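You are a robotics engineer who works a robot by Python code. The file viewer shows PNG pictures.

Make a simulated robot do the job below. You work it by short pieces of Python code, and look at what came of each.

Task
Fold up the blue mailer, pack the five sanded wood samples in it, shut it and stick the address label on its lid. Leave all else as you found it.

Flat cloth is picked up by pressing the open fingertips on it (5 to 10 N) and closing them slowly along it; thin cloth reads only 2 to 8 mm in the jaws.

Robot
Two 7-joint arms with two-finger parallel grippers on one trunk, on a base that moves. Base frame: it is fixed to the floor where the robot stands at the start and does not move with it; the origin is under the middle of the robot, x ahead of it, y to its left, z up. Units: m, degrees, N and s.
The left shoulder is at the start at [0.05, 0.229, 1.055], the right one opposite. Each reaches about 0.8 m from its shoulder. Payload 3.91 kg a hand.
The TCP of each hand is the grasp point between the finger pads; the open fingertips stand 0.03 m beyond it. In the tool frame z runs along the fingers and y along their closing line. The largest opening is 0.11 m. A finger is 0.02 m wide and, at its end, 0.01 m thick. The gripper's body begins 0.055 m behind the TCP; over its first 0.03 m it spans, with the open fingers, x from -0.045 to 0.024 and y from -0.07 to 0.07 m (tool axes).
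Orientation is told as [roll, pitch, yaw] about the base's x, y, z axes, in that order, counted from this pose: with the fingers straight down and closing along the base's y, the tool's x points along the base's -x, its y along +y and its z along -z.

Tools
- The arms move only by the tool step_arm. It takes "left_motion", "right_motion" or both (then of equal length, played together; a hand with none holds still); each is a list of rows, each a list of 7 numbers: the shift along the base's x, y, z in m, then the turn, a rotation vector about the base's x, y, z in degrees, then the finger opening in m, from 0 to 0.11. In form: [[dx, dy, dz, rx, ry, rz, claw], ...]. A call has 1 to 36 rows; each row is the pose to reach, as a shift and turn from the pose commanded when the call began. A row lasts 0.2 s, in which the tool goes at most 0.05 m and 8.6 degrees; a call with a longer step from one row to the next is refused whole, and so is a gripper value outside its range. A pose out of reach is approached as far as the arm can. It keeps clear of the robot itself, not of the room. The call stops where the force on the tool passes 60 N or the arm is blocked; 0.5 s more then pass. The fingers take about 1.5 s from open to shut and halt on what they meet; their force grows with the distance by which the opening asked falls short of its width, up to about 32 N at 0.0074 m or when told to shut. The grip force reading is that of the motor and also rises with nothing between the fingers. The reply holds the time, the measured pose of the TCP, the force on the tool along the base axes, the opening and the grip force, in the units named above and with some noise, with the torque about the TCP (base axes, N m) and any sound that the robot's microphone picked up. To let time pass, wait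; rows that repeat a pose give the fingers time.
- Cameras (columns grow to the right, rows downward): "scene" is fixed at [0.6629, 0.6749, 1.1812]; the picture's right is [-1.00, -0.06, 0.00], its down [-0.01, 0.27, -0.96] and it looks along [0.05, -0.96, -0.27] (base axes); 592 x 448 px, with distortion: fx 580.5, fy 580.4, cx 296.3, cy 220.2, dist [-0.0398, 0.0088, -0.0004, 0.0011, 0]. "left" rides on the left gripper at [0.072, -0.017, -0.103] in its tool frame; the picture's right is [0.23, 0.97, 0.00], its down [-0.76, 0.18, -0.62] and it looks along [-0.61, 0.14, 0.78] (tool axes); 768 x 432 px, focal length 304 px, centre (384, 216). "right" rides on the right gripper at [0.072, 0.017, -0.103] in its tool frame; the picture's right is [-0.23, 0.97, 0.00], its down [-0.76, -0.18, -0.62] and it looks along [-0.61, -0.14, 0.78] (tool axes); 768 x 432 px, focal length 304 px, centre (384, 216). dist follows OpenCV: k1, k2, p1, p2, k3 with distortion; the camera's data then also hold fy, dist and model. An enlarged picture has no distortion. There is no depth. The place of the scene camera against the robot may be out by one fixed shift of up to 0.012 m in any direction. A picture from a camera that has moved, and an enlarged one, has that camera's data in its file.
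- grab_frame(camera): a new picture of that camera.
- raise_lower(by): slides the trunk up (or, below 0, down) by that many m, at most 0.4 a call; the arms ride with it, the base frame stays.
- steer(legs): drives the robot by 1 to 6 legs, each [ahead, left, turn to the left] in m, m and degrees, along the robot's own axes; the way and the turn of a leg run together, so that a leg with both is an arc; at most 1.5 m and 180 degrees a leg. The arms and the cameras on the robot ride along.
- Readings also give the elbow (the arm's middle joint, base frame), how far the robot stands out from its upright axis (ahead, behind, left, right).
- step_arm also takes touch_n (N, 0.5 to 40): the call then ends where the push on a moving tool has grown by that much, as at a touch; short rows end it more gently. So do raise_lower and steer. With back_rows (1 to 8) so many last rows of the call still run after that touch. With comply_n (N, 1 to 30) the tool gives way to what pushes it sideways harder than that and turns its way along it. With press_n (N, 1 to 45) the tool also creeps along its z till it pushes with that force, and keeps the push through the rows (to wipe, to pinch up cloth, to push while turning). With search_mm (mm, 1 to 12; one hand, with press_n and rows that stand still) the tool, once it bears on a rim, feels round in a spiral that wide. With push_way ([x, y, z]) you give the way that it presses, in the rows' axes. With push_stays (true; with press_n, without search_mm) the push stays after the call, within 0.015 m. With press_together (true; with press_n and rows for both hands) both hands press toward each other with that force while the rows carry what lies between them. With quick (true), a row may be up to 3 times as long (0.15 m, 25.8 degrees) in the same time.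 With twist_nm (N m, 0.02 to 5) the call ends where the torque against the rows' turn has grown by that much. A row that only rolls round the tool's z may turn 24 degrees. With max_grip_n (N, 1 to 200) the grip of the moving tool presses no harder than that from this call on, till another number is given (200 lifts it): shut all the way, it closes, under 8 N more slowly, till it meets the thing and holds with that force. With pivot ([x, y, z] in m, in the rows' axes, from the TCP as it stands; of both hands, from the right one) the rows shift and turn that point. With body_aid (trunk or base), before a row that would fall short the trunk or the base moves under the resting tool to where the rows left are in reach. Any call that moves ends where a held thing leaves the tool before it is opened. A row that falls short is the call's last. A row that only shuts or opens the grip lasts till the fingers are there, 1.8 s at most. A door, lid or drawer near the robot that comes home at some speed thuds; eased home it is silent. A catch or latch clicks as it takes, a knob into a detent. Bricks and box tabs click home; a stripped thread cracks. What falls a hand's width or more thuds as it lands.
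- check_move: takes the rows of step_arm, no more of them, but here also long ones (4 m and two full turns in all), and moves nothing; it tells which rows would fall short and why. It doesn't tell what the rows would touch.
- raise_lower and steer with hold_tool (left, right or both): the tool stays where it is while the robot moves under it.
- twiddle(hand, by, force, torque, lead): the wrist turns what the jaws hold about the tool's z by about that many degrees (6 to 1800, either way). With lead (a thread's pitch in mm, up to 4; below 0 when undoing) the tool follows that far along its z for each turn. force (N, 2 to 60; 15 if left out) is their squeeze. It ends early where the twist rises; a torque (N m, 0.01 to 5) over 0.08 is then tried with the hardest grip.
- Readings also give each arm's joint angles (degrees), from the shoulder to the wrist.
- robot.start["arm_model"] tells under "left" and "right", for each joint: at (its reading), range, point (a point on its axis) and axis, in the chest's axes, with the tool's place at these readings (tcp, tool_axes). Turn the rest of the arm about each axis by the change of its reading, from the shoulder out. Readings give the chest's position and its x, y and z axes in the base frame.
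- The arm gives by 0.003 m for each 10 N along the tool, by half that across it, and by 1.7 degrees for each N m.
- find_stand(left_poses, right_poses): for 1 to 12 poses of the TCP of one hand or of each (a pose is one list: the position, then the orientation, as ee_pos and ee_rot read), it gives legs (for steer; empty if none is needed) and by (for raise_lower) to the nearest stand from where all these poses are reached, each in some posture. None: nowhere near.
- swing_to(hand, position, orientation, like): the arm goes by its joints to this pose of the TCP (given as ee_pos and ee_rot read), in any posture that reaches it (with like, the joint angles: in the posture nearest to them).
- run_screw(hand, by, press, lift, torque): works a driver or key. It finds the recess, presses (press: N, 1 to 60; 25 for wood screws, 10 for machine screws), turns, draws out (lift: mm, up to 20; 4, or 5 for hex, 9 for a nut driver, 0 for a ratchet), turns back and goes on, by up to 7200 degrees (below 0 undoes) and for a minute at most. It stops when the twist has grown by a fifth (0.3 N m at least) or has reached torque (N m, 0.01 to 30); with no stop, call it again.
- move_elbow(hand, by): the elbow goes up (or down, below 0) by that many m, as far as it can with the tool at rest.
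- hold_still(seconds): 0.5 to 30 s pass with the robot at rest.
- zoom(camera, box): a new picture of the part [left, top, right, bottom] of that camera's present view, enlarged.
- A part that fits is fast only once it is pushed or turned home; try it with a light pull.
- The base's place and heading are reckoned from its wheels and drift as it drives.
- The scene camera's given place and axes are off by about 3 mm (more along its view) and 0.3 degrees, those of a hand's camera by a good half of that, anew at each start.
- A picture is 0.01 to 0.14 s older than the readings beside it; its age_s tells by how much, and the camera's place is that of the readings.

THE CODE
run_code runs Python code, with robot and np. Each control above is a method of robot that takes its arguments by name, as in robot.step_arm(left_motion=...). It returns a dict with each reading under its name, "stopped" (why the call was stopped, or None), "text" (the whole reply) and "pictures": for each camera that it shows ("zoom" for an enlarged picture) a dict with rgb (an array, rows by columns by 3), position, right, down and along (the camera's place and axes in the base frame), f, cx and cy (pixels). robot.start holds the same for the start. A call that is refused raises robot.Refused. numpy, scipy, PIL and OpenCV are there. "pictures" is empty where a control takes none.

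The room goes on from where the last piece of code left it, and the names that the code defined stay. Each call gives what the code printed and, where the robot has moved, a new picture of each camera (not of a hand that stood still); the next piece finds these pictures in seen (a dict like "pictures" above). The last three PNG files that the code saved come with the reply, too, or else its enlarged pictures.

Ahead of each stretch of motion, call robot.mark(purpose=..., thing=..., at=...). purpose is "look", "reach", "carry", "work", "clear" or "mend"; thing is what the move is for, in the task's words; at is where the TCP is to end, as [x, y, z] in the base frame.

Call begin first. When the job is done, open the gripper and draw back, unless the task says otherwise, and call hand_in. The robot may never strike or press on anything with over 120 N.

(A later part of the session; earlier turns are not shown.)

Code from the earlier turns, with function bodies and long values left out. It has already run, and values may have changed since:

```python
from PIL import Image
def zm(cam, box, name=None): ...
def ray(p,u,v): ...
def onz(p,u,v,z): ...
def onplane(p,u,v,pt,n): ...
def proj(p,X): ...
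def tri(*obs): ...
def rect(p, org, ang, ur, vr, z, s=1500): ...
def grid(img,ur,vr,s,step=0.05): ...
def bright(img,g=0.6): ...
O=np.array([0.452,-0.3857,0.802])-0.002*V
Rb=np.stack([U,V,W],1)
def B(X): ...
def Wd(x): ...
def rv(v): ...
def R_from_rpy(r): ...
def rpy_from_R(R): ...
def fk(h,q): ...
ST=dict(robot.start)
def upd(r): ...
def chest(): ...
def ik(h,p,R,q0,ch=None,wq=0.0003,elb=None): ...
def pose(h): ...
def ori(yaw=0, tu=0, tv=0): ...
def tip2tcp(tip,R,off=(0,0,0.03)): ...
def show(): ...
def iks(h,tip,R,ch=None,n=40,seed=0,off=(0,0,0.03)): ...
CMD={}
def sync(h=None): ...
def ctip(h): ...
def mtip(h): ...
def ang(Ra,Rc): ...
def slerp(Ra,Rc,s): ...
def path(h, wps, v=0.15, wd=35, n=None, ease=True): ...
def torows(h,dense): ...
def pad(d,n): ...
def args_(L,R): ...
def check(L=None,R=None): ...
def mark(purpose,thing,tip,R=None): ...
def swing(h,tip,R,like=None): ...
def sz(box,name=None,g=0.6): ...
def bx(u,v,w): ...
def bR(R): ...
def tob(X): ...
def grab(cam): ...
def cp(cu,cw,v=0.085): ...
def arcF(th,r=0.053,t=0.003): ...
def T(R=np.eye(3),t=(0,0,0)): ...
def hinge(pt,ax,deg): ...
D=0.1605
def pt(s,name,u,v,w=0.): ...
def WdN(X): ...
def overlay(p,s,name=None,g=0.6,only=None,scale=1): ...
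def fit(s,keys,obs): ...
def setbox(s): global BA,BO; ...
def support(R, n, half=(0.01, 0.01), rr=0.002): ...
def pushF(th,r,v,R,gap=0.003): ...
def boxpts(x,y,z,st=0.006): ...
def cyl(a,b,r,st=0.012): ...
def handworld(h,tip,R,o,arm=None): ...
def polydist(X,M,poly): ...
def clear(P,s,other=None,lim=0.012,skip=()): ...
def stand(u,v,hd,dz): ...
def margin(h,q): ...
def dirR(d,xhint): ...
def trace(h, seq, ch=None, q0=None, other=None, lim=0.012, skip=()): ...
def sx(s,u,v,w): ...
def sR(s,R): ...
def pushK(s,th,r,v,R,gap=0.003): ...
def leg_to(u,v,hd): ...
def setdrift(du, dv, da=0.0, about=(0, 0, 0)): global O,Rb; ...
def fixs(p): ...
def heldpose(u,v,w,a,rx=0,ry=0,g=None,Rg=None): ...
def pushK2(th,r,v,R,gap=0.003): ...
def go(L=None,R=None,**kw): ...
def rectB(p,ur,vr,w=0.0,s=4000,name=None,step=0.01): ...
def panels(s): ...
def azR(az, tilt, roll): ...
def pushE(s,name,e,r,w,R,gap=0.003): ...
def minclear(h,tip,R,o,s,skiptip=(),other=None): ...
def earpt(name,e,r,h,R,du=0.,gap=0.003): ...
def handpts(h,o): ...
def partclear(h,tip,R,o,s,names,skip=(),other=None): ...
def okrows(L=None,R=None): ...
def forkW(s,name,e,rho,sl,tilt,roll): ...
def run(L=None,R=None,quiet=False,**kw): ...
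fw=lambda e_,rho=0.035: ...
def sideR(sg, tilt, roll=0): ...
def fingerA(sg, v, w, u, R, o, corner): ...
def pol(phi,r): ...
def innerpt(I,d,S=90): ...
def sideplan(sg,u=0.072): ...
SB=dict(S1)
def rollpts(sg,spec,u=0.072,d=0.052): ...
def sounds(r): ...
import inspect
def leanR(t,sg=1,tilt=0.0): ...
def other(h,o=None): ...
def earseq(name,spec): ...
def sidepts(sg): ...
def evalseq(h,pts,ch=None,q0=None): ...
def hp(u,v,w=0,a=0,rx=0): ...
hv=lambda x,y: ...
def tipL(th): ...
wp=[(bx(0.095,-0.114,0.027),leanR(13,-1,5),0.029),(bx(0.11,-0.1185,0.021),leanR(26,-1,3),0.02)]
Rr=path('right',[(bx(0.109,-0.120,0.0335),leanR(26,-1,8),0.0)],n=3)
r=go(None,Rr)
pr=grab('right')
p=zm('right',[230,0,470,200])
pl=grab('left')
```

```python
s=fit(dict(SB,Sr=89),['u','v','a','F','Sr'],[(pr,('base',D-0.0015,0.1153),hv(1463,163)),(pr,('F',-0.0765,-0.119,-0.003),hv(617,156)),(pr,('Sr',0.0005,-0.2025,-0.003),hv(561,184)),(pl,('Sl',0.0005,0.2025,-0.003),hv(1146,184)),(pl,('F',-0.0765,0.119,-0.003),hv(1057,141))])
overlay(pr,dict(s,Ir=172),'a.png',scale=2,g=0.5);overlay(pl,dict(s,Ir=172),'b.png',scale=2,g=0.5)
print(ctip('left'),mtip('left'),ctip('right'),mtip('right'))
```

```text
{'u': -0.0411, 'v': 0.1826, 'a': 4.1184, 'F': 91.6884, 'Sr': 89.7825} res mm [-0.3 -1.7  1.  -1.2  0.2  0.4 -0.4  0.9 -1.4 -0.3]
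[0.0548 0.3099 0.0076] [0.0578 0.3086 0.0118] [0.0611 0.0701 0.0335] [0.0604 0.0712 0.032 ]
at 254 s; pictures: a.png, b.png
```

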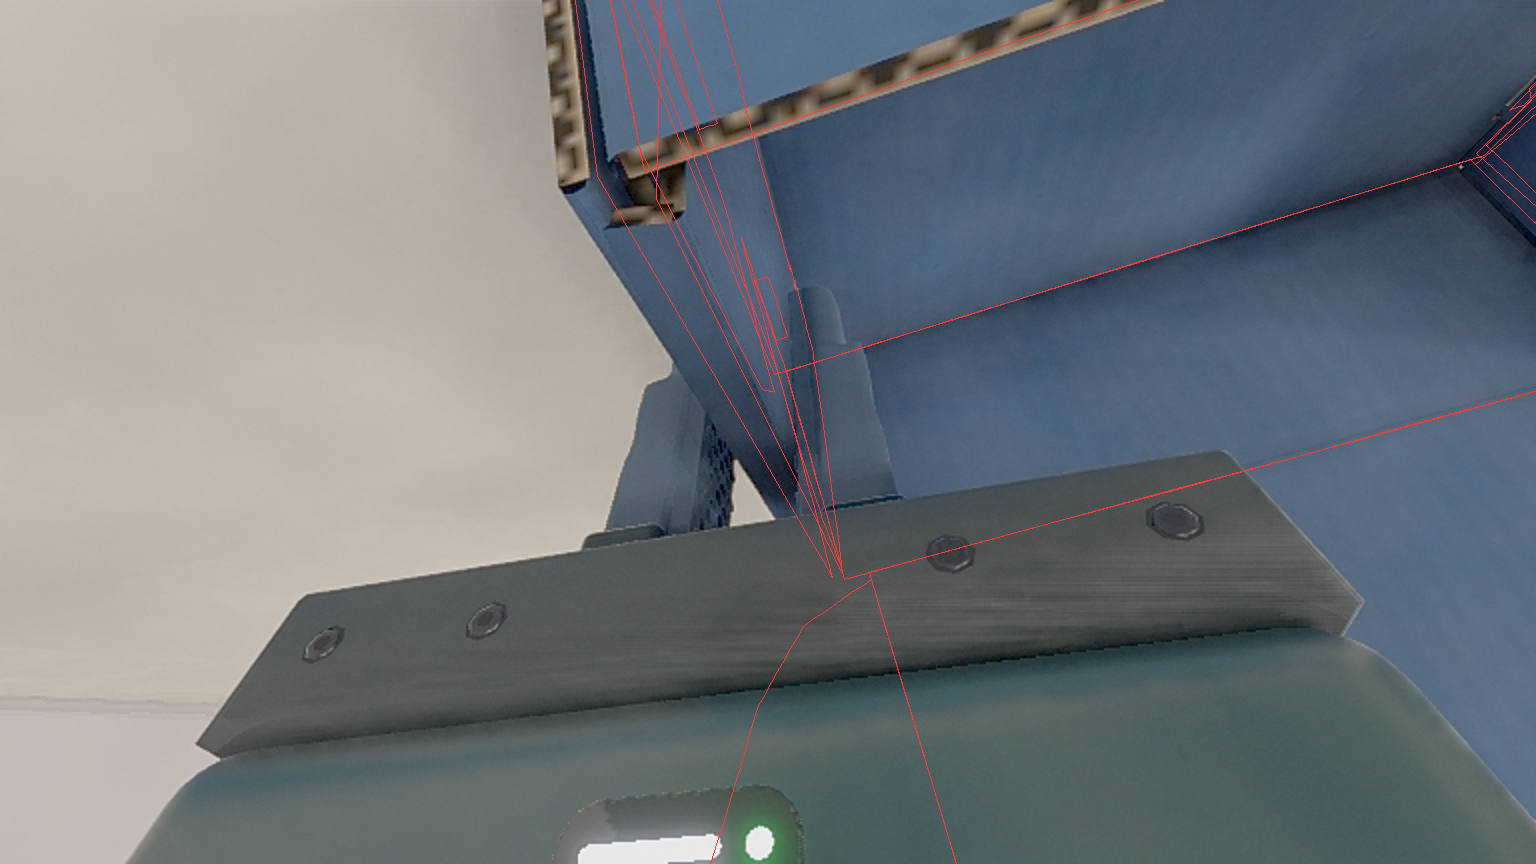

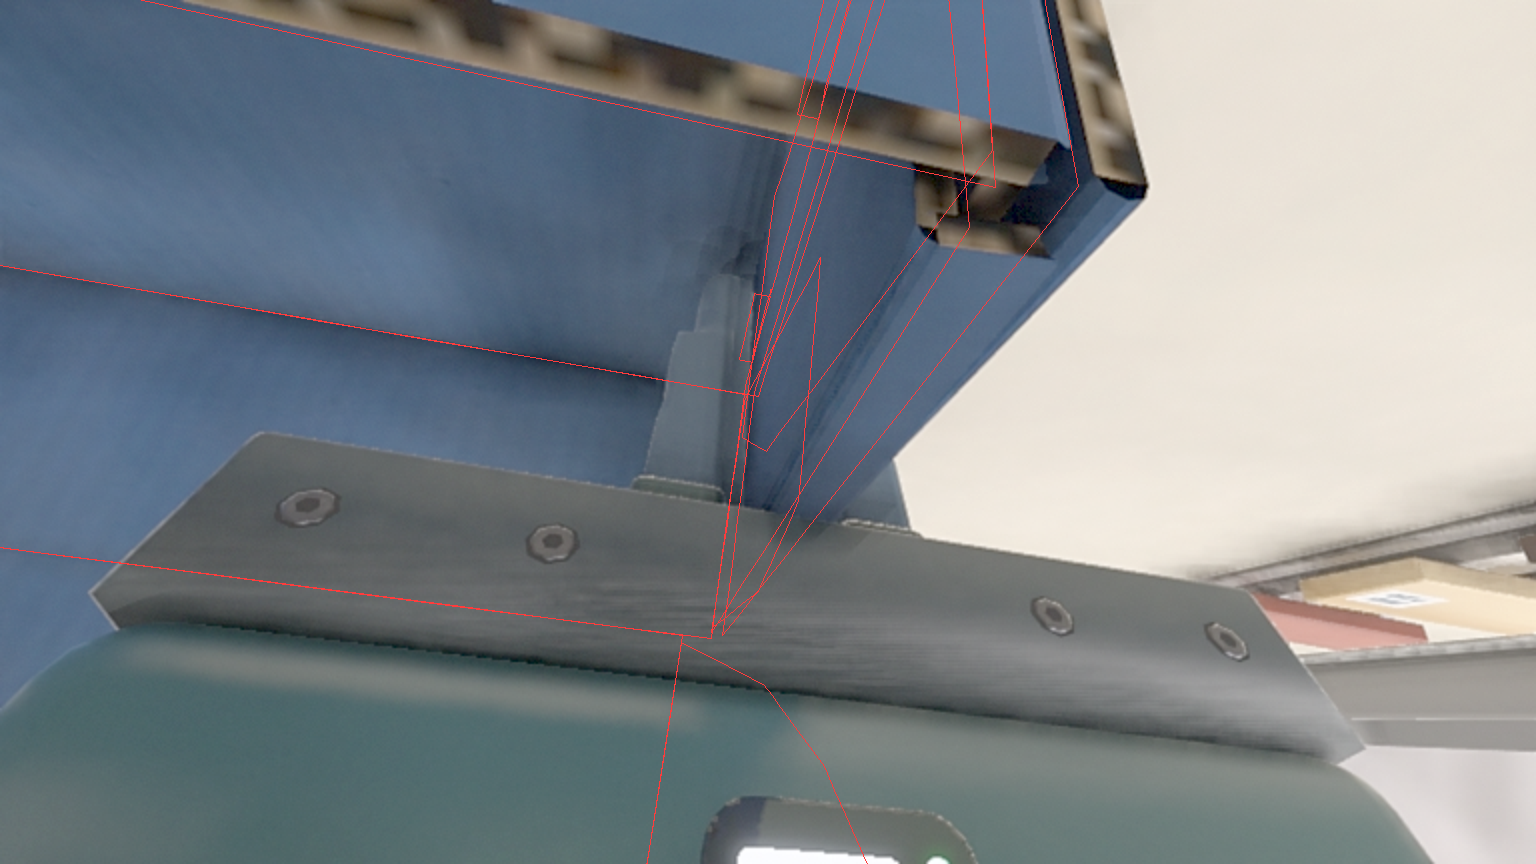

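```python
g=rv([0,0,-s['a']])@(mtip('right')-np.array([s['u'],s['v'],0]));print(g)
SB.update(u=-0.0495,v=0.189,a=0.6);setbox(SB)
Rr=path('right',[(bx(g[0],-0.1195,0.0325),leanR(26,-1,0),0.0)],n=4)
r=go(None,Rr);show();print(sounds(r),ST['right_moment'],ST['left_moment'])
pr=grab('right');overlay(pr,dict(SB,Ir=176),'a.png',scale=2,g=0.5)
```

```text
[ 0.0933 -0.1184  0.032 ]
left tip [0.0555 0.3094 0.0137] z [ 0.432 -0.002 -0.902] x [-0.902 -0.003 -0.432] open 0.009 gf 31.5 F [-1.6 -1.1  8.7] elbow [-0.144  0.583  0.28 ] q [50.6, 28.8, -89.3, 100.8, 26.8, -72.3, 78.4]
right tip [0.0473 0.0687 0.0326] z [ 0.44   0.001 -0.898] x [-0.898 -0.009 -0.44 ] open 0.0087 gf 32.0 F [ 0.2 -0.1 -3. ] elbow [-0.096 -0.198  0.353] q [66.2, 42.5, -108.0, 113.3, 29.9, -67.2, 94.2]
stopped None chest [-0.39   0.207  0.456] clock 255.8
[] [-0.27, -0.18, 0.04] [-0.06, 0.25, -0.15]
at 256 s; pictures: scene, right, a.png
```

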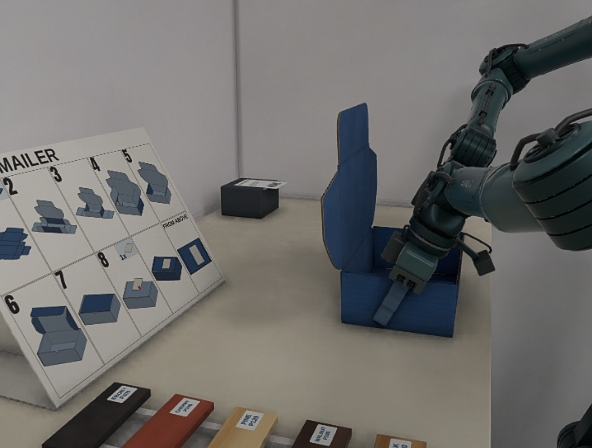

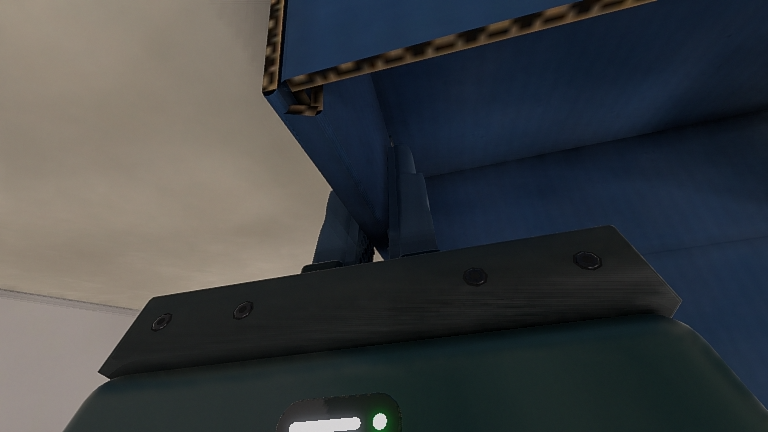

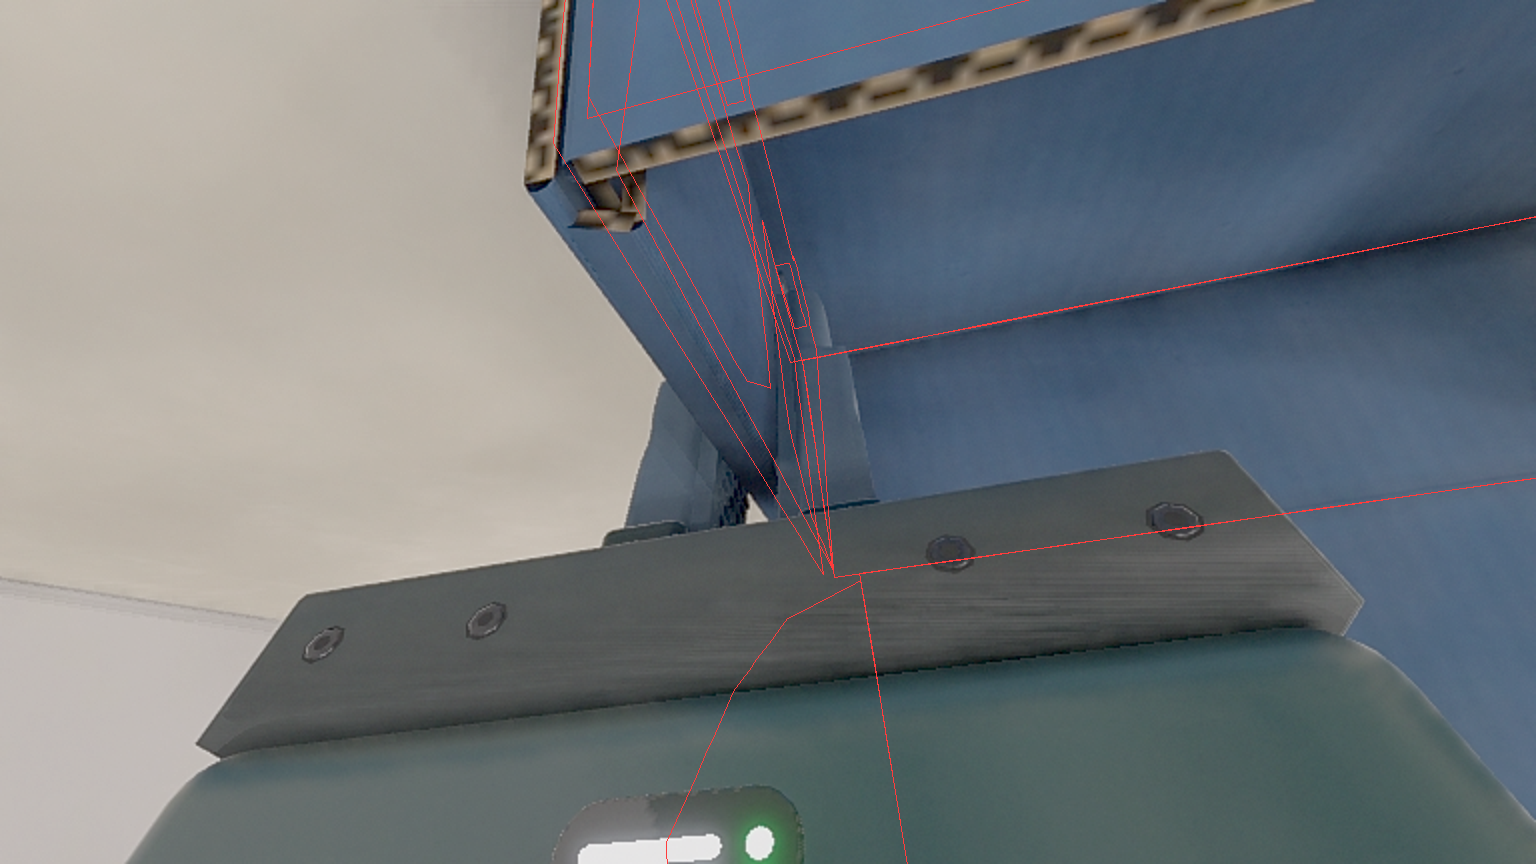

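```python
Rl=leanR(26,-1,0);tgt=bx(g[0],-0.1198,0.003)
mark('work','blue mailer: right tabs',tgt+[0,0,0.008],Rl)
r=go(None,path('right',[(tgt,Rl,0.0)],v=0.022,ease=False),touch_n=26,max_grip_n=7);print(sounds(r));show()
```

```text
heard: click, click
['heard: click, click']
left tip [0.0546 0.3104 0.0107] z [ 0.432  0.001 -0.902] x [-0.902 -0.005 -0.432] open 0.009 gf 31.5 F [ 1.4 -1.1  7.4] elbow [-0.145  0.582  0.274] q [50.6, 28.7, -89.3, 100.5, 26.8, -72.5, 78.5]
right tip [0.047  0.0708 0.0108] z [ 0.426  0.004 -0.905] x [-0.905 -0.009 -0.426] open 0.0098 gf 6.4 F [-2.8 -2.3 20.5] elbow [-0.1   -0.193  0.343] q [63.8, 41.3, -107.9, 109.6, 29.2, -64.7, 93.6]
stopped None chest [-0.392  0.207  0.456] clock 257.8
at 258 s; pictures: scene, right
```

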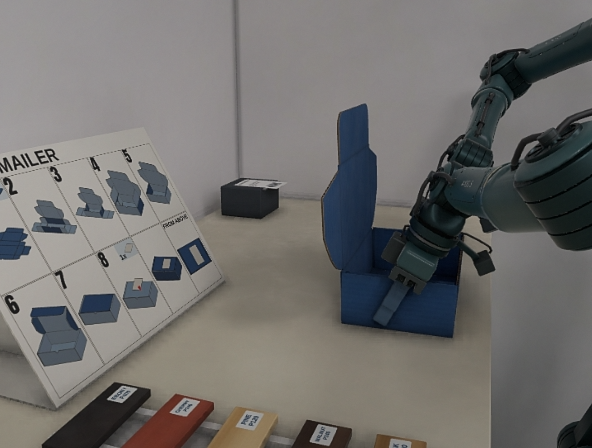

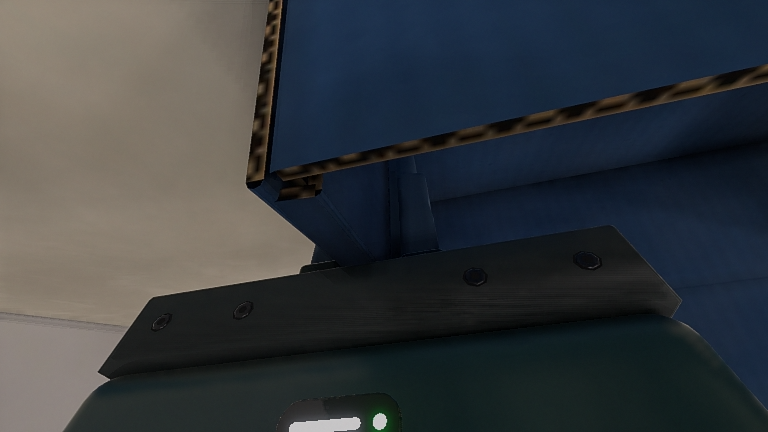

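```python
SB.update(Sr=90,Ir=180,u=-0.048,v=0.1898,a=0.4,F=90.5,K=88);setbox(SB)
p1=sz([20,360,240,448],'a.png',0.7);p2=sz([220,360,440,448],'b.png',0.7);print(p1['rgb'].shape,B(p1['position']))
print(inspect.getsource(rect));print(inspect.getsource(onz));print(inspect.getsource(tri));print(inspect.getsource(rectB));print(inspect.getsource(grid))
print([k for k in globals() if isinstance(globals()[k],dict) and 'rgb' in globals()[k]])
```

```text
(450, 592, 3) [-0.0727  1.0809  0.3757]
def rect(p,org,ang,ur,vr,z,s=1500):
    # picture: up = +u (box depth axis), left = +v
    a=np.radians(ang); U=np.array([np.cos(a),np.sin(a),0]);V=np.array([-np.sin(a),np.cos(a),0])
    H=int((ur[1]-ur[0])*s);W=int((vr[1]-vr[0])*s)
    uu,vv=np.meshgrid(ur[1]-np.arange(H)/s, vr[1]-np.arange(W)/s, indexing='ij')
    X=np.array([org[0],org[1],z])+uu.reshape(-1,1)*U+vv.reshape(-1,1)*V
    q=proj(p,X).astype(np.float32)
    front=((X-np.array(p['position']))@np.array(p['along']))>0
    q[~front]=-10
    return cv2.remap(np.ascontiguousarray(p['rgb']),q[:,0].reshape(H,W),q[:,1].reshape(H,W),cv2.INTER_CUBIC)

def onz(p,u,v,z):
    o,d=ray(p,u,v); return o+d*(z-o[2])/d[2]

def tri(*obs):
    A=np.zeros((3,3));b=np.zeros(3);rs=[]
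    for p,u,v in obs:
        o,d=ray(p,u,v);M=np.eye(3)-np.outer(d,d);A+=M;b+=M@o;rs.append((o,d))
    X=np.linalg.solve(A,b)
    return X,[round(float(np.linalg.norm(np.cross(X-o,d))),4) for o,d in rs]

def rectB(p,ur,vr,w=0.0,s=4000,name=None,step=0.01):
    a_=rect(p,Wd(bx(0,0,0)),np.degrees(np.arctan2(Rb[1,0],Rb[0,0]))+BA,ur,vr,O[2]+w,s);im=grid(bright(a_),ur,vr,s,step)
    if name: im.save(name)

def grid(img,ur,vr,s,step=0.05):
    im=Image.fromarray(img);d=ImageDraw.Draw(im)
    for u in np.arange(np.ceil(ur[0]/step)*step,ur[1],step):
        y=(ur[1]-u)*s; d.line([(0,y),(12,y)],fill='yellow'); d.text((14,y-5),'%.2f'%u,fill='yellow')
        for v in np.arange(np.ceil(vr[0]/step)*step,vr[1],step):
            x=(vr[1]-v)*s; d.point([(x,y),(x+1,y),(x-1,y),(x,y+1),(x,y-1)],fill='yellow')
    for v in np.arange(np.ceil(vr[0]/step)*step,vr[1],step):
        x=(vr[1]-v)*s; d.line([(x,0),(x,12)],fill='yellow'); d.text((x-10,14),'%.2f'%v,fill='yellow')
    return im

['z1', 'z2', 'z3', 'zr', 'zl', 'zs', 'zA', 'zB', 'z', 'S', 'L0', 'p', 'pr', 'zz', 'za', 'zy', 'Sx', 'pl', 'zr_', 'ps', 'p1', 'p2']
at 258 s; pictures: a.png, b.png
```

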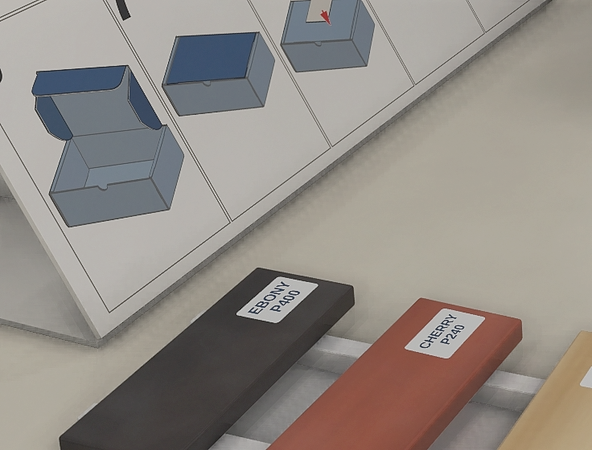

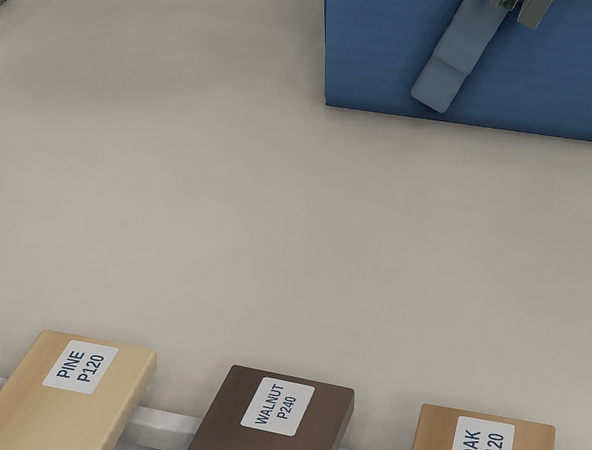

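```python
def on(p,x,y,w): return B(onz(p,x,y,O[2]+w))
for w in (0.022,0.03):
    print('w',w)
    for nm,p,c in [('ebony',p1,[(258,267),(354,286),(60,436)]),('cherry',p1,[(418,297),(522,319)]),('pine',p2,[(45,329),(157,349)]),('walnut',p2,[(234,364),(355,389)]),('oak',p2,[(423,403),(556,425)])]:
        X=[on(p,*k,w) for k in c];print(nm,[x[:2].round(4).tolist() for x in X],'wid',np.linalg.norm(X[0]-X[1]).round(4),'len',np.linalg.norm(X[0]-X[2]).round(4) if len(X)>2 else '')
X=on(p1,354,286,0.03)
for t in (0.008,0.01,0.012): print(t,proj(p1,Wd(X-[0,0,t])))
ps=grab('scene');ang0=np.degrees(np.arctan2(Rb[1,0],Rb[0,0]))
ur,vr=(-0.1,0.4),(0.5,0.8)
grid(bright(rect(ps,Wd((0,0,0)),ang0,ur,vr,O[2]+0.03,2000),0.7),ur,vr,2000,0.02).save('a.png')
```

```text
w 0.022
ebony [[0.3071, 0.5925], [0.2599, 0.5925], [0.3067, 0.7107]] wid 0.0471 len 0.1182
cherry [[0.2302, 0.5914], [0.1822, 0.5923]] wid 0.048 len 
pine [[0.1557, 0.5919], [0.1092, 0.5906]] wid 0.0465 len 
walnut [[0.0781, 0.5904], [0.031, 0.5911]] wid 0.0471 len 
oak [[0.0055, 0.5914], [-0.0419, 0.589]] wid 0.0475 len 
w 0.03
ebony [[0.2985, 0.6035], [0.2524, 0.6035], [0.2981, 0.7191]] wid 0.0461 len 0.1155
cherry [[0.2234, 0.6024], [0.1765, 0.6033]] wid 0.0469 len 
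pine [[0.1505, 0.603], [0.1051, 0.6017]] wid 0.0455 len 
walnut [[0.0747, 0.6015], [0.0286, 0.6022]] wid 0.0461 len 
oak [[0.0038, 0.6025], [-0.0426, 0.6001]] wid 0.0465 len 
0.008 [[355.3945 303.1885]]
0.01 [[355.7229 307.4711]]
0.012 [[356.0507 311.7464]]
at 258 s; pictures: a.png
```

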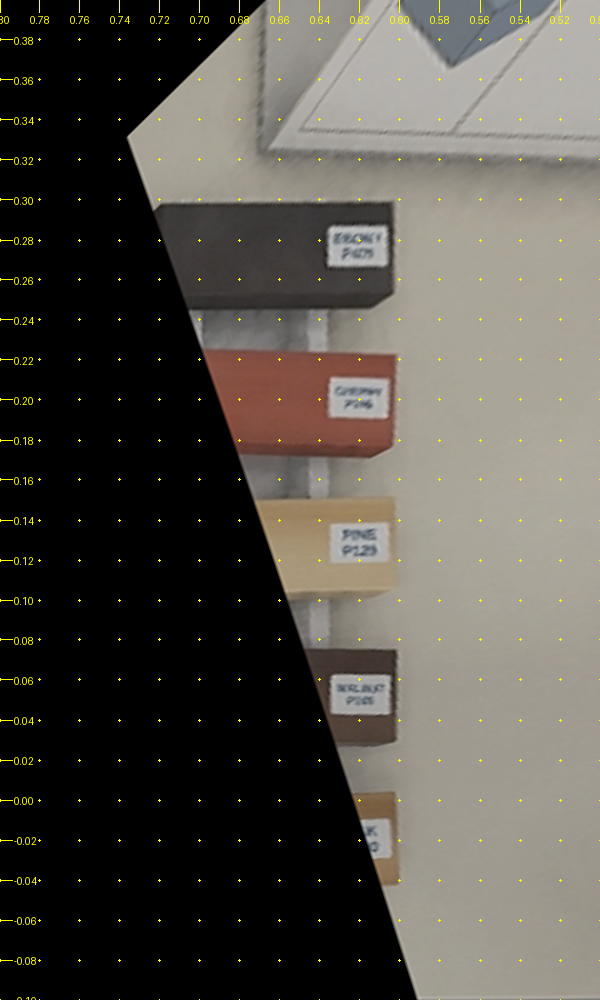

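```python
def wingseq(s0,name,tau,rho=0.05,sl=0.10,LdEnd=50,slide=0.0):
    out=[];w0=s0.get(name,0)
    for e,Ld in [(w0,0),(20,0),(45,0),(70,3),(92,12),(93,25),(93,38),(93,LdEnd)]:
        s=dict(s0,Ld=Ld,wl=e,wr=e,u=s0['u']+slide*Ld/LdEnd);X,R=forkW(s,name,e,rho,sl,tau,1);out.append(('e%d L%d'%(e,Ld),X,R,0.003,s))
    return out
def bestq(h,pts,ch,seeds):
    res=[]
    for q0 in seeds:
        t,q=evalseq(h,pts,ch,q0);res.append(t)
    return res
qL=[50,28,-89,100,27,-72,78];qR=[52,56,-88,120,55,-75,-18]
for (ru,rv_,hd,dz),bu in [((-0.33,0.21,0,0.21),0.11),((-0.33,0.21,0,0.12),0.11),((-0.33,0.21,0,0.21),0.07),((-0.35,0.21,0,0.15),0.09)]:
    ch=stand(ru,rv_,hd,dz);s0=dict(SB,u=bu,v=0.21,a=0,wl=-8,wr=-8);print((ru,rv_,hd,dz),bu)
    for tau in (35,45):
        print(' tau',tau,'L',evalseq('left',[x[1:4] for x in wingseq(s0,'wl',tau)],ch,[45,45,-80,90,70,-70,-20])[0],'R',evalseq('right',[x[1:4] for x in wingseq(s0,'wr',tau)],ch,[45,45,-80,90,70,-70,-20])[0])
    for yaw in (90,-90):
        print(' yaw',yaw,[evalseq('left',[(np.array([u_,v_,w_+0.1]),ori(yaw),0.06),(np.array([u_,v_,w_]),ori(yaw),0.06)],ch,qL[:6]+[78+yaw])[0][:28] for u_,v_,w_ in [(0.28,0.655,0.015),(-0.018,0.655,0.015),(bu+0.088,0.21,0.0)]])
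```

```text
(-0.33, 0.21, 0, 0.21) 0.11
 tau 35 L m25 j6:66 elbv0.52 err0.000 jump45 R m25 j6:66 elbv-0.21 err0.000 jump45
 tau 45 L m9 j6:57 elbv0.49 err0.001 jump61 R m9 j6:57 elbv-0.21 err0.001 jump61
 yaw 90 ['m5 j6:66 elbv0.54 err0.018 j', 'm29 j6:52 elbv0.74 err0.000 ', 'm19 j6:76 elbv0.40 err0.000 ']
 yaw -90 ['m5 j6:66 elbv0.54 err0.018 j', 'm29 j6:52 elbv0.74 err0.000 ', 'm19 j6:76 elbv0.40 err0.000 ']
(-0.33, 0.21, 0, 0.12) 0.11
 tau 35 L m18 j6:75 elbv0.53 err0.000 jump43 R m18 j6:75 elbv-0.21 err0.000 jump43
 tau 45 L m17 j6:66 elbv0.53 err0.000 jump47 R m17 j6:66 elbv-0.22 err0.000 jump47
 yaw 90 ['m5 j6:77 elbv0.55 err0.002 j', 'm24 j6:64 elbv0.75 err0.000 ', 'm15 j6:88 elbv0.44 err0.000 ']
 yaw -90 ['m5 j6:77 elbv0.55 err0.003 j', 'm24 j6:64 elbv0.75 err0.000 ', 'm15 j6:88 elbv0.44 err0.000 ']
(-0.33, 0.21, 0, 0.21) 0.07
 tau 35 L m22 j6:66 elbv0.57 err0.000 jump40 R m22 j6:66 elbv-0.23 err0.000 jump40
 tau 45 L m23 j6:57 elbv0.55 err0.000 jump43 R m23 j6:57 elbv-0.23 err0.000 jump43
 yaw 90 ['m5 j6:66 elbv0.54 err0.018 j', 'm29 j6:52 elbv0.74 err0.000 ', 'm21 j6:79 elbv0.44 err0.000 ']
 yaw -90 ['m5 j6:66 elbv0.54 err0.018 j', 'm29 j6:52 elbv0.74 err0.000 ', 'm22 j6:79 elbv0.44 err0.000 ']
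(-0.35, 0.21, 0, 0.15) 0.09
 tau 35 L m20 j6:72 elbv0.53 err0.000 jump43 R m20 j6:72 elbv-0.21 err0.000 jump43
 tau 45 L m19 j6:63 elbv0.52 err0.000 jump49 R m19 j6:63 elbv-0.22 err0.000 jump49
 yaw 90 ['m5 j6:71 elbv0.54 err0.017 j', 'm29 j6:61 elbv0.75 err0.000 ', 'm18 j6:84 elbv0.43 err0.000 ']
 yaw -90 ['m5 j6:71 elbv0.54 err0.017 j', 'm29 j6:61 elbv0.75 err0.000 ', 'm18 j6:84 elbv0.43 err0.000 ']
at 258 s; pictures: none, as the robot has not moved
```

```python
P_,R_,pts=fk('left',np.array([0,0,0,2,0,0,0.]));print(pts.round(3))
for st in [(-0.33,0.27,0,0.15),(-0.33,0.30,0,0.15),(-0.33,0.30,0,0.21),(-0.31,0.25,0,0.15),(-0.33,0.25,-5,0.15),(-0.33,0.25,-10,0.21),(-0.31,0.21,-5,0.15),(-0.30,0.21,0,0.12)]:
    ch=stand(*st);o=[]
    for u_,v_,w_ in [(0.283,0.655,0.015),(0.283,0.655,0.07),(-0.018,0.655,0.015)]:
        q,e_,er,P=ik('left',Wd(tip2tcp(np.array([u_,v_,w_]),ori(-90))),Rb@ori(-90),np.array([50,28,-89,80,60,-72,-10.]),ch);o.append('j4=%d e%.3f m%d'%(q[3],e_,margin('left',q)))
    print(st,o)
pz=sz([210,165,300,225],'a.png',0.7);print(pz['rgb'].shape)
```

```text
[[ 0.05   0.165  0.   ]
 [ 0.05   0.229  0.   ]
 [ 0.05   0.229 -0.093]
 [ 0.07   0.229 -0.31 ]
 [ 0.053  0.229 -0.407]
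 [ 0.06   0.229 -0.61 ]
 [ 0.062  0.229 -0.665]]
(-0.33, 0.27, 0, 0.15) ['j4=20 e0.000 m18', 'j4=34 e0.000 m32', 'j4=118 e0.000 m25']
(-0.33, 0.3, 0, 0.15) ['j4=28 e0.000 m26', 'j4=39 e0.000 m31', 'j4=120 e0.000 m23']
(-0.33, 0.3, 0, 0.21) ['j4=8 e0.005 m6', 'j4=27 e0.000 m25', 'j4=113 e0.000 m30']
(-0.31, 0.25, 0, 0.15) ['j4=34 e0.000 m32', 'j4=43 e0.000 m32', 'j4=119 e0.000 m24']
(-0.33, 0.25, -5, 0.15) ['j4=32 e0.000 m30', 'j4=42 e0.000 m32', 'j4=118 e0.000 m25']
(-0.33, 0.25, -10, 0.21) ['j4=28 e0.000 m26', 'j4=42 e0.000 m39', 'j4=112 e0.000 m31']
(-0.31, 0.21, -5, 0.15) ['j4=36 e0.000 m34', 'j4=44 e0.000 m32', 'j4=116 e0.000 m27']
(-0.3, 0.21, 0, 0.12) ['j4=36 e0.000 m34', 'j4=43 e0.000 m29', 'j4=118 e0.000 m25']
(450, 592, 3)
at 258 s; pictures: a.png
```

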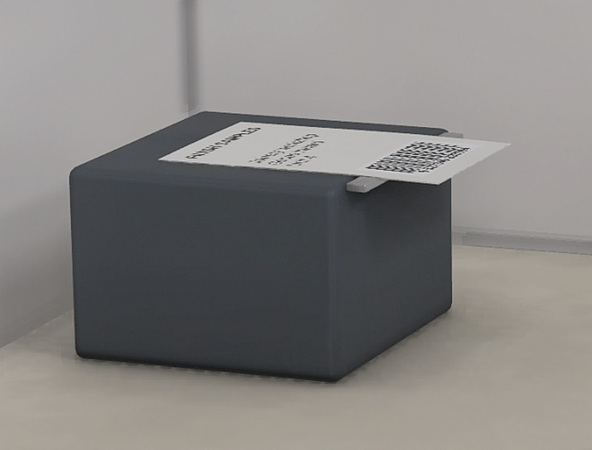

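```python
for st,dist in [((-0.315,0.25,-7,0.21),0.40),((-0.315,0.25,-7,0.21),0.42),((-0.32,0.25,-3,0.15),0.42)]:
    ch=stand(*st);c=np.array([st[0],st[1],0])+rv([0,0,st[2]])@np.array([dist,0,0]);s0=dict(SB,u=c[0],v=c[1],a=st[2],wl=-8,wr=-8);print(st,c.round(3))
    q,e_,er,P=ik('left',Wd(tip2tcp(np.array([0.283,0.655,0.015]),ori(-90))),Rb@ori(-90),np.array([50,28,-89,80,60,-72,-10.]),ch);print('ebony',q.round(0),round(e_,4))
    trace('left',wingseq(s0,'wl',42),ch,[45,45,-80,90,70,-70,-20],skip=('wl',),lim=0.012)
    X=wingseq(s0,'wl',42)[-1];print('end wrist',(X[1]-0.225*X[2][:,2]).round(3))
```

```text
(-0.315, 0.25, -7, 0.21) [0.082 0.201 0.   ]
ebony [ 60.  40. -73.  32.  80. -70. -92.] 0.0001
e-8 L0 q [ 63  28 -54  50 100 -88 -84] m26  elb [0.03 0.57 0.35] 
e20 L0 q [ 50  44 -51  85  90 -66 -44] m49  elb [-0.03  0.65  0.32] 
e45 L0 q [ 40  46 -46 105  62 -60  -2] m38  elb [-0.06  0.66  0.3 ] 
e70 L3 q [ 31  37 -44 118  27 -73  34] m26  elb [-0.07  0.63  0.25] 
e92 L12 q [ 24  25 -50 120  -8 -84  56] m23  elb [-0.1   0.57  0.21] 
e93 L25 q [ 15  28 -56 120 -30 -74  68] m24  elb [-0.14  0.59  0.2 ] 
e93 L38 q [ 11  30 -62 113 -53 -67  86] m31  elb [-0.16  0.6   0.19] 
e93 L50 q [ 11  29 -68 101 -74 -68 105] m43  elb [-0.16  0.6   0.19] cam-table:11
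end wrist [-0.074  0.323  0.109]
(-0.315, 0.25, -7, 0.21) [0.102 0.199 0.   ]
ebony [ 60.  40. -73.  32.  80. -70. -92.] 0.0001
e-8 L0 q [ 67  23 -54  38  99 -90 -89] m25  elb [0.05 0.54 0.36] 
e20 L0 q [ 52  40 -50  79  90 -67 -47] m47  elb [-0.01  0.63  0.32] 
e45 L0 q [ 43  44 -47 100  63 -61  -4] m43  elb [-0.05  0.65  0.3 ] 
e70 L3 q [ 33  36 -44 113  28 -72  32] m30  elb [-0.06  0.62  0.25] 
e92 L12 q [ 25  24 -49 116  -6 -82  55] m27  elb [-0.09  0.57  0.21] 
e93 L25 q [ 17  27 -54 117 -28 -72  67] m27  elb [-0.13  0.59  0.2 ] 
e93 L38 q [ 12  29 -60 110 -52 -64  85] m33  elb [-0.15  0.6   0.19] 
e93 L50 q [ 12  28 -66  98 -73 -65 105] m45  elb [-0.16  0.59  0.19] cam-table:11
end wrist [-0.054  0.321  0.109]
(-0.32, 0.25, -3, 0.15) [0.099 0.228 0.   ]
ebony [ 68.  37. -74.  35.  78. -77. -90.] 0.0001
e-8 L0 q [ 71  26 -54  44 101 -93 -82] m21  elb [0.02 0.58 0.32] 
e20 L0 q [ 58  42 -50  83  92 -72 -41] m42  elb [-0.04  0.66  0.29] 
e45 L0 q [ 51  46 -48 104  68 -66   0] m40  elb [-0.06  0.68  0.27] 
e70 L3 q [ 44  39 -47 117  36 -78  37] m27  elb [-0.06  0.65  0.23] 
e92 L12 q [ 38  28 -54 121   4 -92  60] m22  elb [-0.07  0.6   0.19] 
e93 L25 q [ 31  32 -62 124 -18 -84  70] m19  elb [-0.1   0.62  0.17] 
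e93 L38 q [ 25  34 -69 120 -41 -76  83] m23  elb [-0.13  0.63  0.16] 
e93 L50 q [ 22  33 -75 111 -62 -75  98] m33  elb [-0.14  0.62  0.15] cam-table:11
end wrist [-0.064  0.339  0.109]
at 258 s; pictures: none, as the robot has not moved
```

```python
def boxgrip(s):
    Rm=rv([0,0,s['a']]);o=np.array([s['u'],s['v'],0]);return {h:(Rm.T@(mtip(h)-o),Rm.T@pose(h)[1]) for h in('left','right')}
G=boxgrip(SB);print(G['left'][0],G['right'][0])
def robpose():
    x,y,h=ST['robot x, y, heading'];p=B(np.array([x,y,O[2]]));return p[0],p[1],h-np.degrees(np.arctan2(Rb[1,0],Rb[0,0]))
ru,rv0,rh=robpose();print(ru,rv0,rh)
c=np.array([ru,rv0,0])+rv([0,0,rh])@np.array([0.416,0,0])
def both(poses,v=0.12,o=0.0):
    out={h:[(*heldpose(*p,0,0,*G[h]),o) for p in poses] for h in G}
    n=max(len(path(h,out[h],v)) for h in G);return path('left',out['left'],v,n=n-1),path('right',out['right'],v,n=n-1)
Ll,Rr=both([(SB['u']+0.01,SB['v']+0.005,0.014,SB['a']+0.5),(c[0],c[1],0.018,rh)])
print(len(Ll),len(Rr))
robot.mark(purpose='carry',thing='blue mailer',at=[round(float(x),3) for x in Wd((0.2,0.31,0.04))])
r=go(Ll,Rr,max_grip_n=20);show()
leg=leg_to(-0.315,0.25,-7);print(leg)
r=upd(robot.steer(legs=[leg]));sync();print(r['stopped'],robpose());show()
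```

```text
[0.1035 0.1199 0.0107] [ 0.0942 -0.1196  0.0108]
-0.3907649069639265 0.209768434095186 3.4000000000000004
5 6
left tip [0.1217 0.3607 0.0285] z [ 0.434  0.028 -0.9  ] x [-0.898 -0.061 -0.435] open 0.0092 gf 19.7 F [ 0.5 -2.2  0.3] elbow [-0.136  0.596  0.301] q [55.1, 31.4, -85.7, 92.1, 34.4, -67.1, 71.1]
right tip [0.1251 0.1203 0.028 ] z [ 0.418  0.029 -0.908] x [-0.906 -0.062 -0.419] open 0.0096 gf 17.6 F [-0.7  1.  -0.3] elbow [-0.061 -0.14   0.357] q [69.3, 30.2, -105.5, 93.5, 41.9, -60.1, 82.2]
stopped None chest [-0.39   0.207  0.458] clock 259.3
[0.0746, 0.0427, -10.4]
None (np.float64(-0.32078159422092756), np.float64(0.24636291369956892), np.float64(-7.000000000000002))
left tip [0.2153 0.3062 0.029 ] z [ 0.434 -0.051 -0.9  ] x [-0.893  0.105 -0.437] open 0.0092 gf 19.9 F [ 0.6 -4.3  0.6] elbow [0.005 0.585 0.301] q [55.1, 31.3, -85.7, 92.0, 34.3, -67.1, 71.1]
right tip [0.1765 0.0685 0.0275] z [ 0.417 -0.047 -0.908] x [-0.902  0.106 -0.419] open 0.0096 gf 18.3 F [-0.7  2.5 -1.5] elbow [-0.055 -0.154  0.357] q [69.3, 30.1, -105.4, 93.3, 41.9, -60.0, 82.1]
stopped None chest [-0.315  0.248  0.458] clock 260.7
at 261 s; pictures: scene, right, left
```

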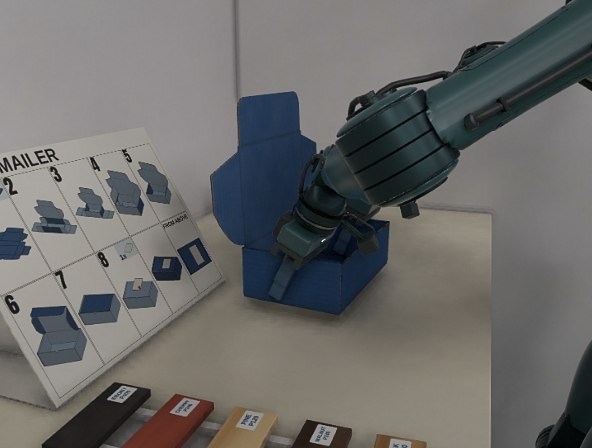

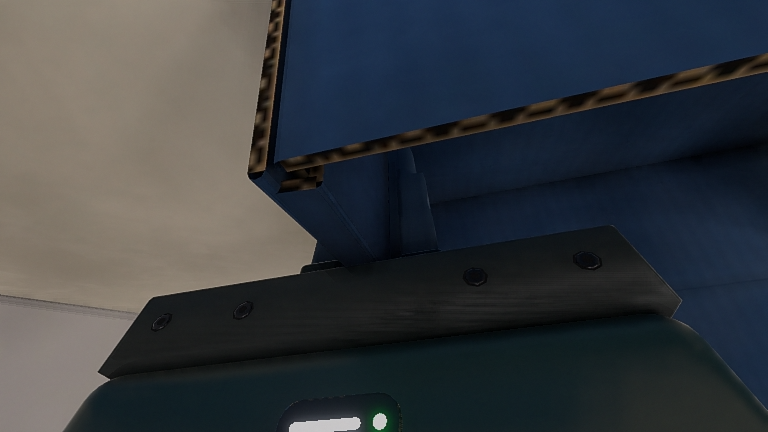

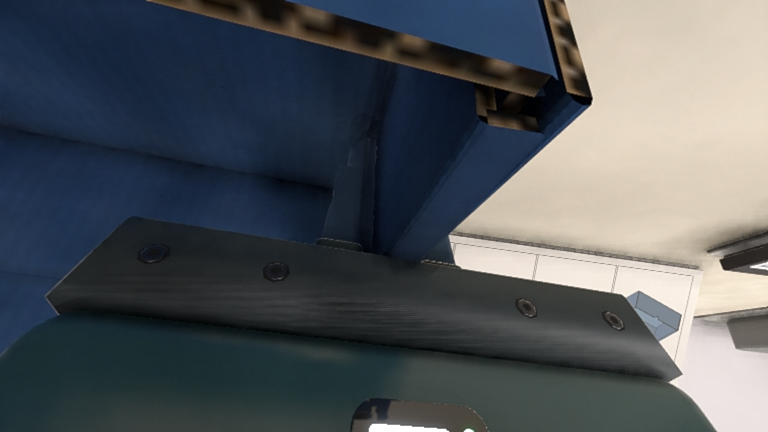

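```python
tl,tr=mtip('left'),mtip('right');Rl_,Rr_=CMD['left'][1],CMD['right'][1]
a_=np.degrees(np.arctan2(*(tl-tr)[[1,0]]))-np.degrees(np.arctan2(*(G['left'][0]-G['right'][0])[[1,0]]))
o_=tl-rv([0,0,a_])@G['left'][0];print(a_,o_)
SB.update(u=float(o_[0]),v=float(o_[1]),a=float(a_));setbox(SB)
dl=tl.copy();dl[2]=0.0108;dr=tr.copy();dr[2]=0.0108
Ll=path('left',[(dl,Rl_,0.0)],v=0.05);Rr=path('right',[(dr,Rr_,0.0)],v=0.05)
robot.mark(purpose='carry',thing='blue mailer',at=[round(float(x),3) for x in Wd(tip2tcp(dl,Rl_))])
r=go(Ll+[(dl,Rl_,0.026)],Rr+[(dr,Rr_,0.026)])
Xw,Rw=forkW(SB,'wr',-8,0.05,0.10,42,1);wait=Xw-0.075*Rw[:,2]
ul=dl-0.10*Rl_[:,2];ur_=dr-0.10*Rr_[:,2]
wl_=[(ul,Rl_,0.026),(np.array([0.11,0.43,0.14]),slerp(Rl_,ori(-90),0.35),0.045),(np.array([0.03,0.58,0.15]),slerp(Rl_,ori(-90),0.75),0.064)]
wr_=[(ur_,Rr_,0.026),(bx(0.07,-0.20,0.16),slerp(Rr_,Rw,0.45),0.026),(wait,Rw,0.026)]
Ll=path('left',wl_,v=0.22,wd=40);Rr=path('right',wr_,v=0.2,wd=40);print(len(Ll),len(Rr))
trace('left',[(str(i),*e,SB) for i,e in enumerate(Ll) if i>1],lim=0.02);trace('right',[(str(i),*e,SB) for i,e in enumerate(Rr) if i>1],lim=0.02);print(okrows(Ll,Rr))
```

```text
-7.052233401693073 [0.0979 0.1999 0.0183]
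12 16
2 q [ 59  38 -83 111  38 -79  75] m33  elb [0.   0.62 0.33] 
3 q [ 60  45 -84 116  42 -77  67] m27  elb [-0.01  0.65  0.34] 
4 q [ 61  52 -84 121  47 -75  57] m23  elb [-0.03  0.68  0.36] 
5 q [ 63  59 -84 125  52 -73  47] m19  elb [-0.05  0.7   0.38] 
6 q [ 64  66 -84 128  57 -71  35] m16  elb [-0.08  0.73  0.4 ] 
7 q [ 64  74 -84 130  62 -68  23] m14  elb [-0.11  0.75  0.41] 
8 q [ 64  81 -85 131  66 -66   9] m13  elb [-0.14  0.76  0.43] 
9 q [ 64  87 -85 131  71 -65  -5] m12  elb [-0.17  0.77  0.44] 
10 q [ 64  93 -85 131  75 -65 -19] m13  elb [-0.2   0.78  0.46] 
11 q [ 64  96 -85 130  77 -65 -26] m13  elb [-0.21  0.78  0.46] 
2 q [  75   36 -103  111   45  -71   86] m33  elb [-0.07 -0.18  0.39] tip-Ir:20
3 q [  77   42 -104  113   46  -65   77] m30  elb [-0.08 -0.21  0.4 ] 
4 q [  79   47 -104  115   49  -58   66] m29  elb [-0.1  -0.23  0.41] 
5 q [  81   52 -105  115   54  -51   53] m29  elb [-0.12 -0.24  0.42] 
6 q [  83   57 -106  114   63  -45   37] m30  elb [-0.14 -0.25  0.43] 
7 q [  84   60 -105  111   75  -41   18] m32  elb [-0.16 -0.26  0.44] 
8 q [  84   62 -103  107   88  -41   -2] m36  elb [-0.16 -0.27  0.44] 
9 q [ 82  60 -98 100 100 -44 -21] m43  elb [-0.16 -0.26  0.43] 
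10 q [ 81  57 -94  92 110 -50 -37] m51  elb [-0.14 -0.26  0.43] 
11 q [ 80  53 -90  84 117 -57 -51] m47  elb [-0.13 -0.24  0.42] 
12 q [ 79  49 -88  73 121 -65 -63] m42  elb [-0.11 -0.23  0.42] 
13 q [ 80  43 -85  61 125 -74 -74] m39  elb [-0.08 -0.21  0.42] 
14 q [ 81  35 -84  46 126 -84 -86] m31  elb [-0.05 -0.18  0.42] 
15 q [ 82  29 -84  35 126 -90 -93] m25  elb [-0.04 -0.15  0.42] 
OK
at 262 s; pictures: scene, right, left
```

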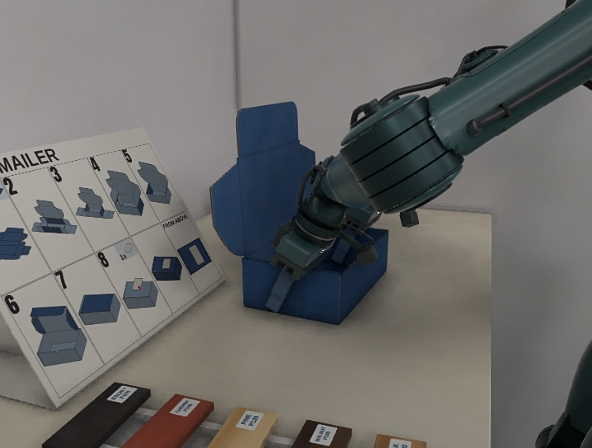

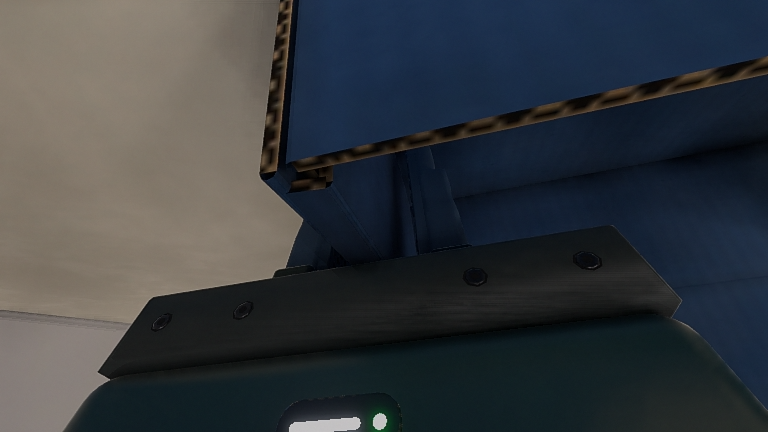

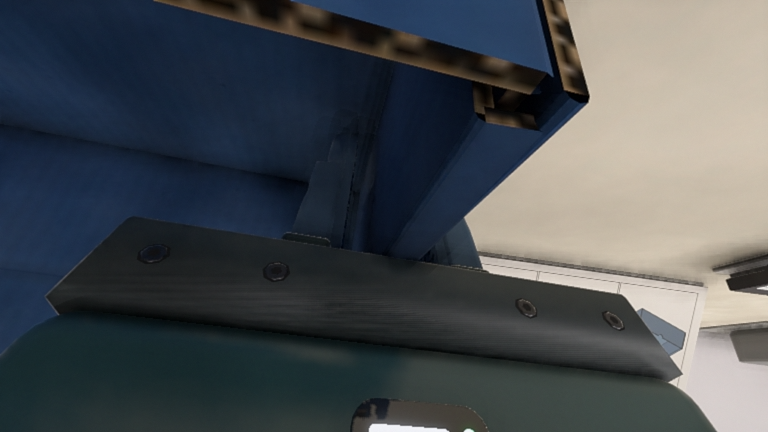

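```python
wl_=[(ul,Rl_,0.026),(np.array([0.12,0.44,0.135]),slerp(Rl_,ori(-90),0.4),0.045),(np.array([0.03,0.63,0.125]),slerp(Rl_,ori(-90),0.9),0.064)]
Ll=path('left',wl_,v=0.22,wd=40)
mark('reach','oak sample',np.array([-0.018,0.655,0.016]))
r=go(Ll,Rr);show()
pl=grab('left');Image.fromarray(bright(pl['rgb'],0.8)).resize((1536,864),Image.BICUBIC).save('a.png')
pr=grab('right');overlay(pr,SB,'b.png',scale=2)
ps=sz([195,90,405,335]);overlay(ps,SB,'c.png',scale=2)
```

```text
left tip [0.029  0.6296 0.1258] z [ 0.033 -0.036 -0.999] x [-0.139  0.989 -0.04 ] open 0.0643 gf 0.0 F [ 0.3 -0.8 -1. ] elbow [-0.213  0.774  0.465] q [61.0, 96.7, -87.0, 122.3, 79.0, -63.7, -47.1]
right tip [ 0.2552 -0.0327  0.2338] z [-0.041  0.67  -0.741] x [-0.014 -0.742 -0.67 ] open 0.0263 gf 0.0 F [-0.5 -0.2 -0.3] elbow [-0.033 -0.151  0.426] q [83.0, 29.3, -87.3, 35.2, 129.1, -89.1, -93.7]
stopped None chest [-0.315  0.248  0.46 ] clock 266.2
at 266 s; pictures: scene, right, left, a.png, b.png, c.png
```

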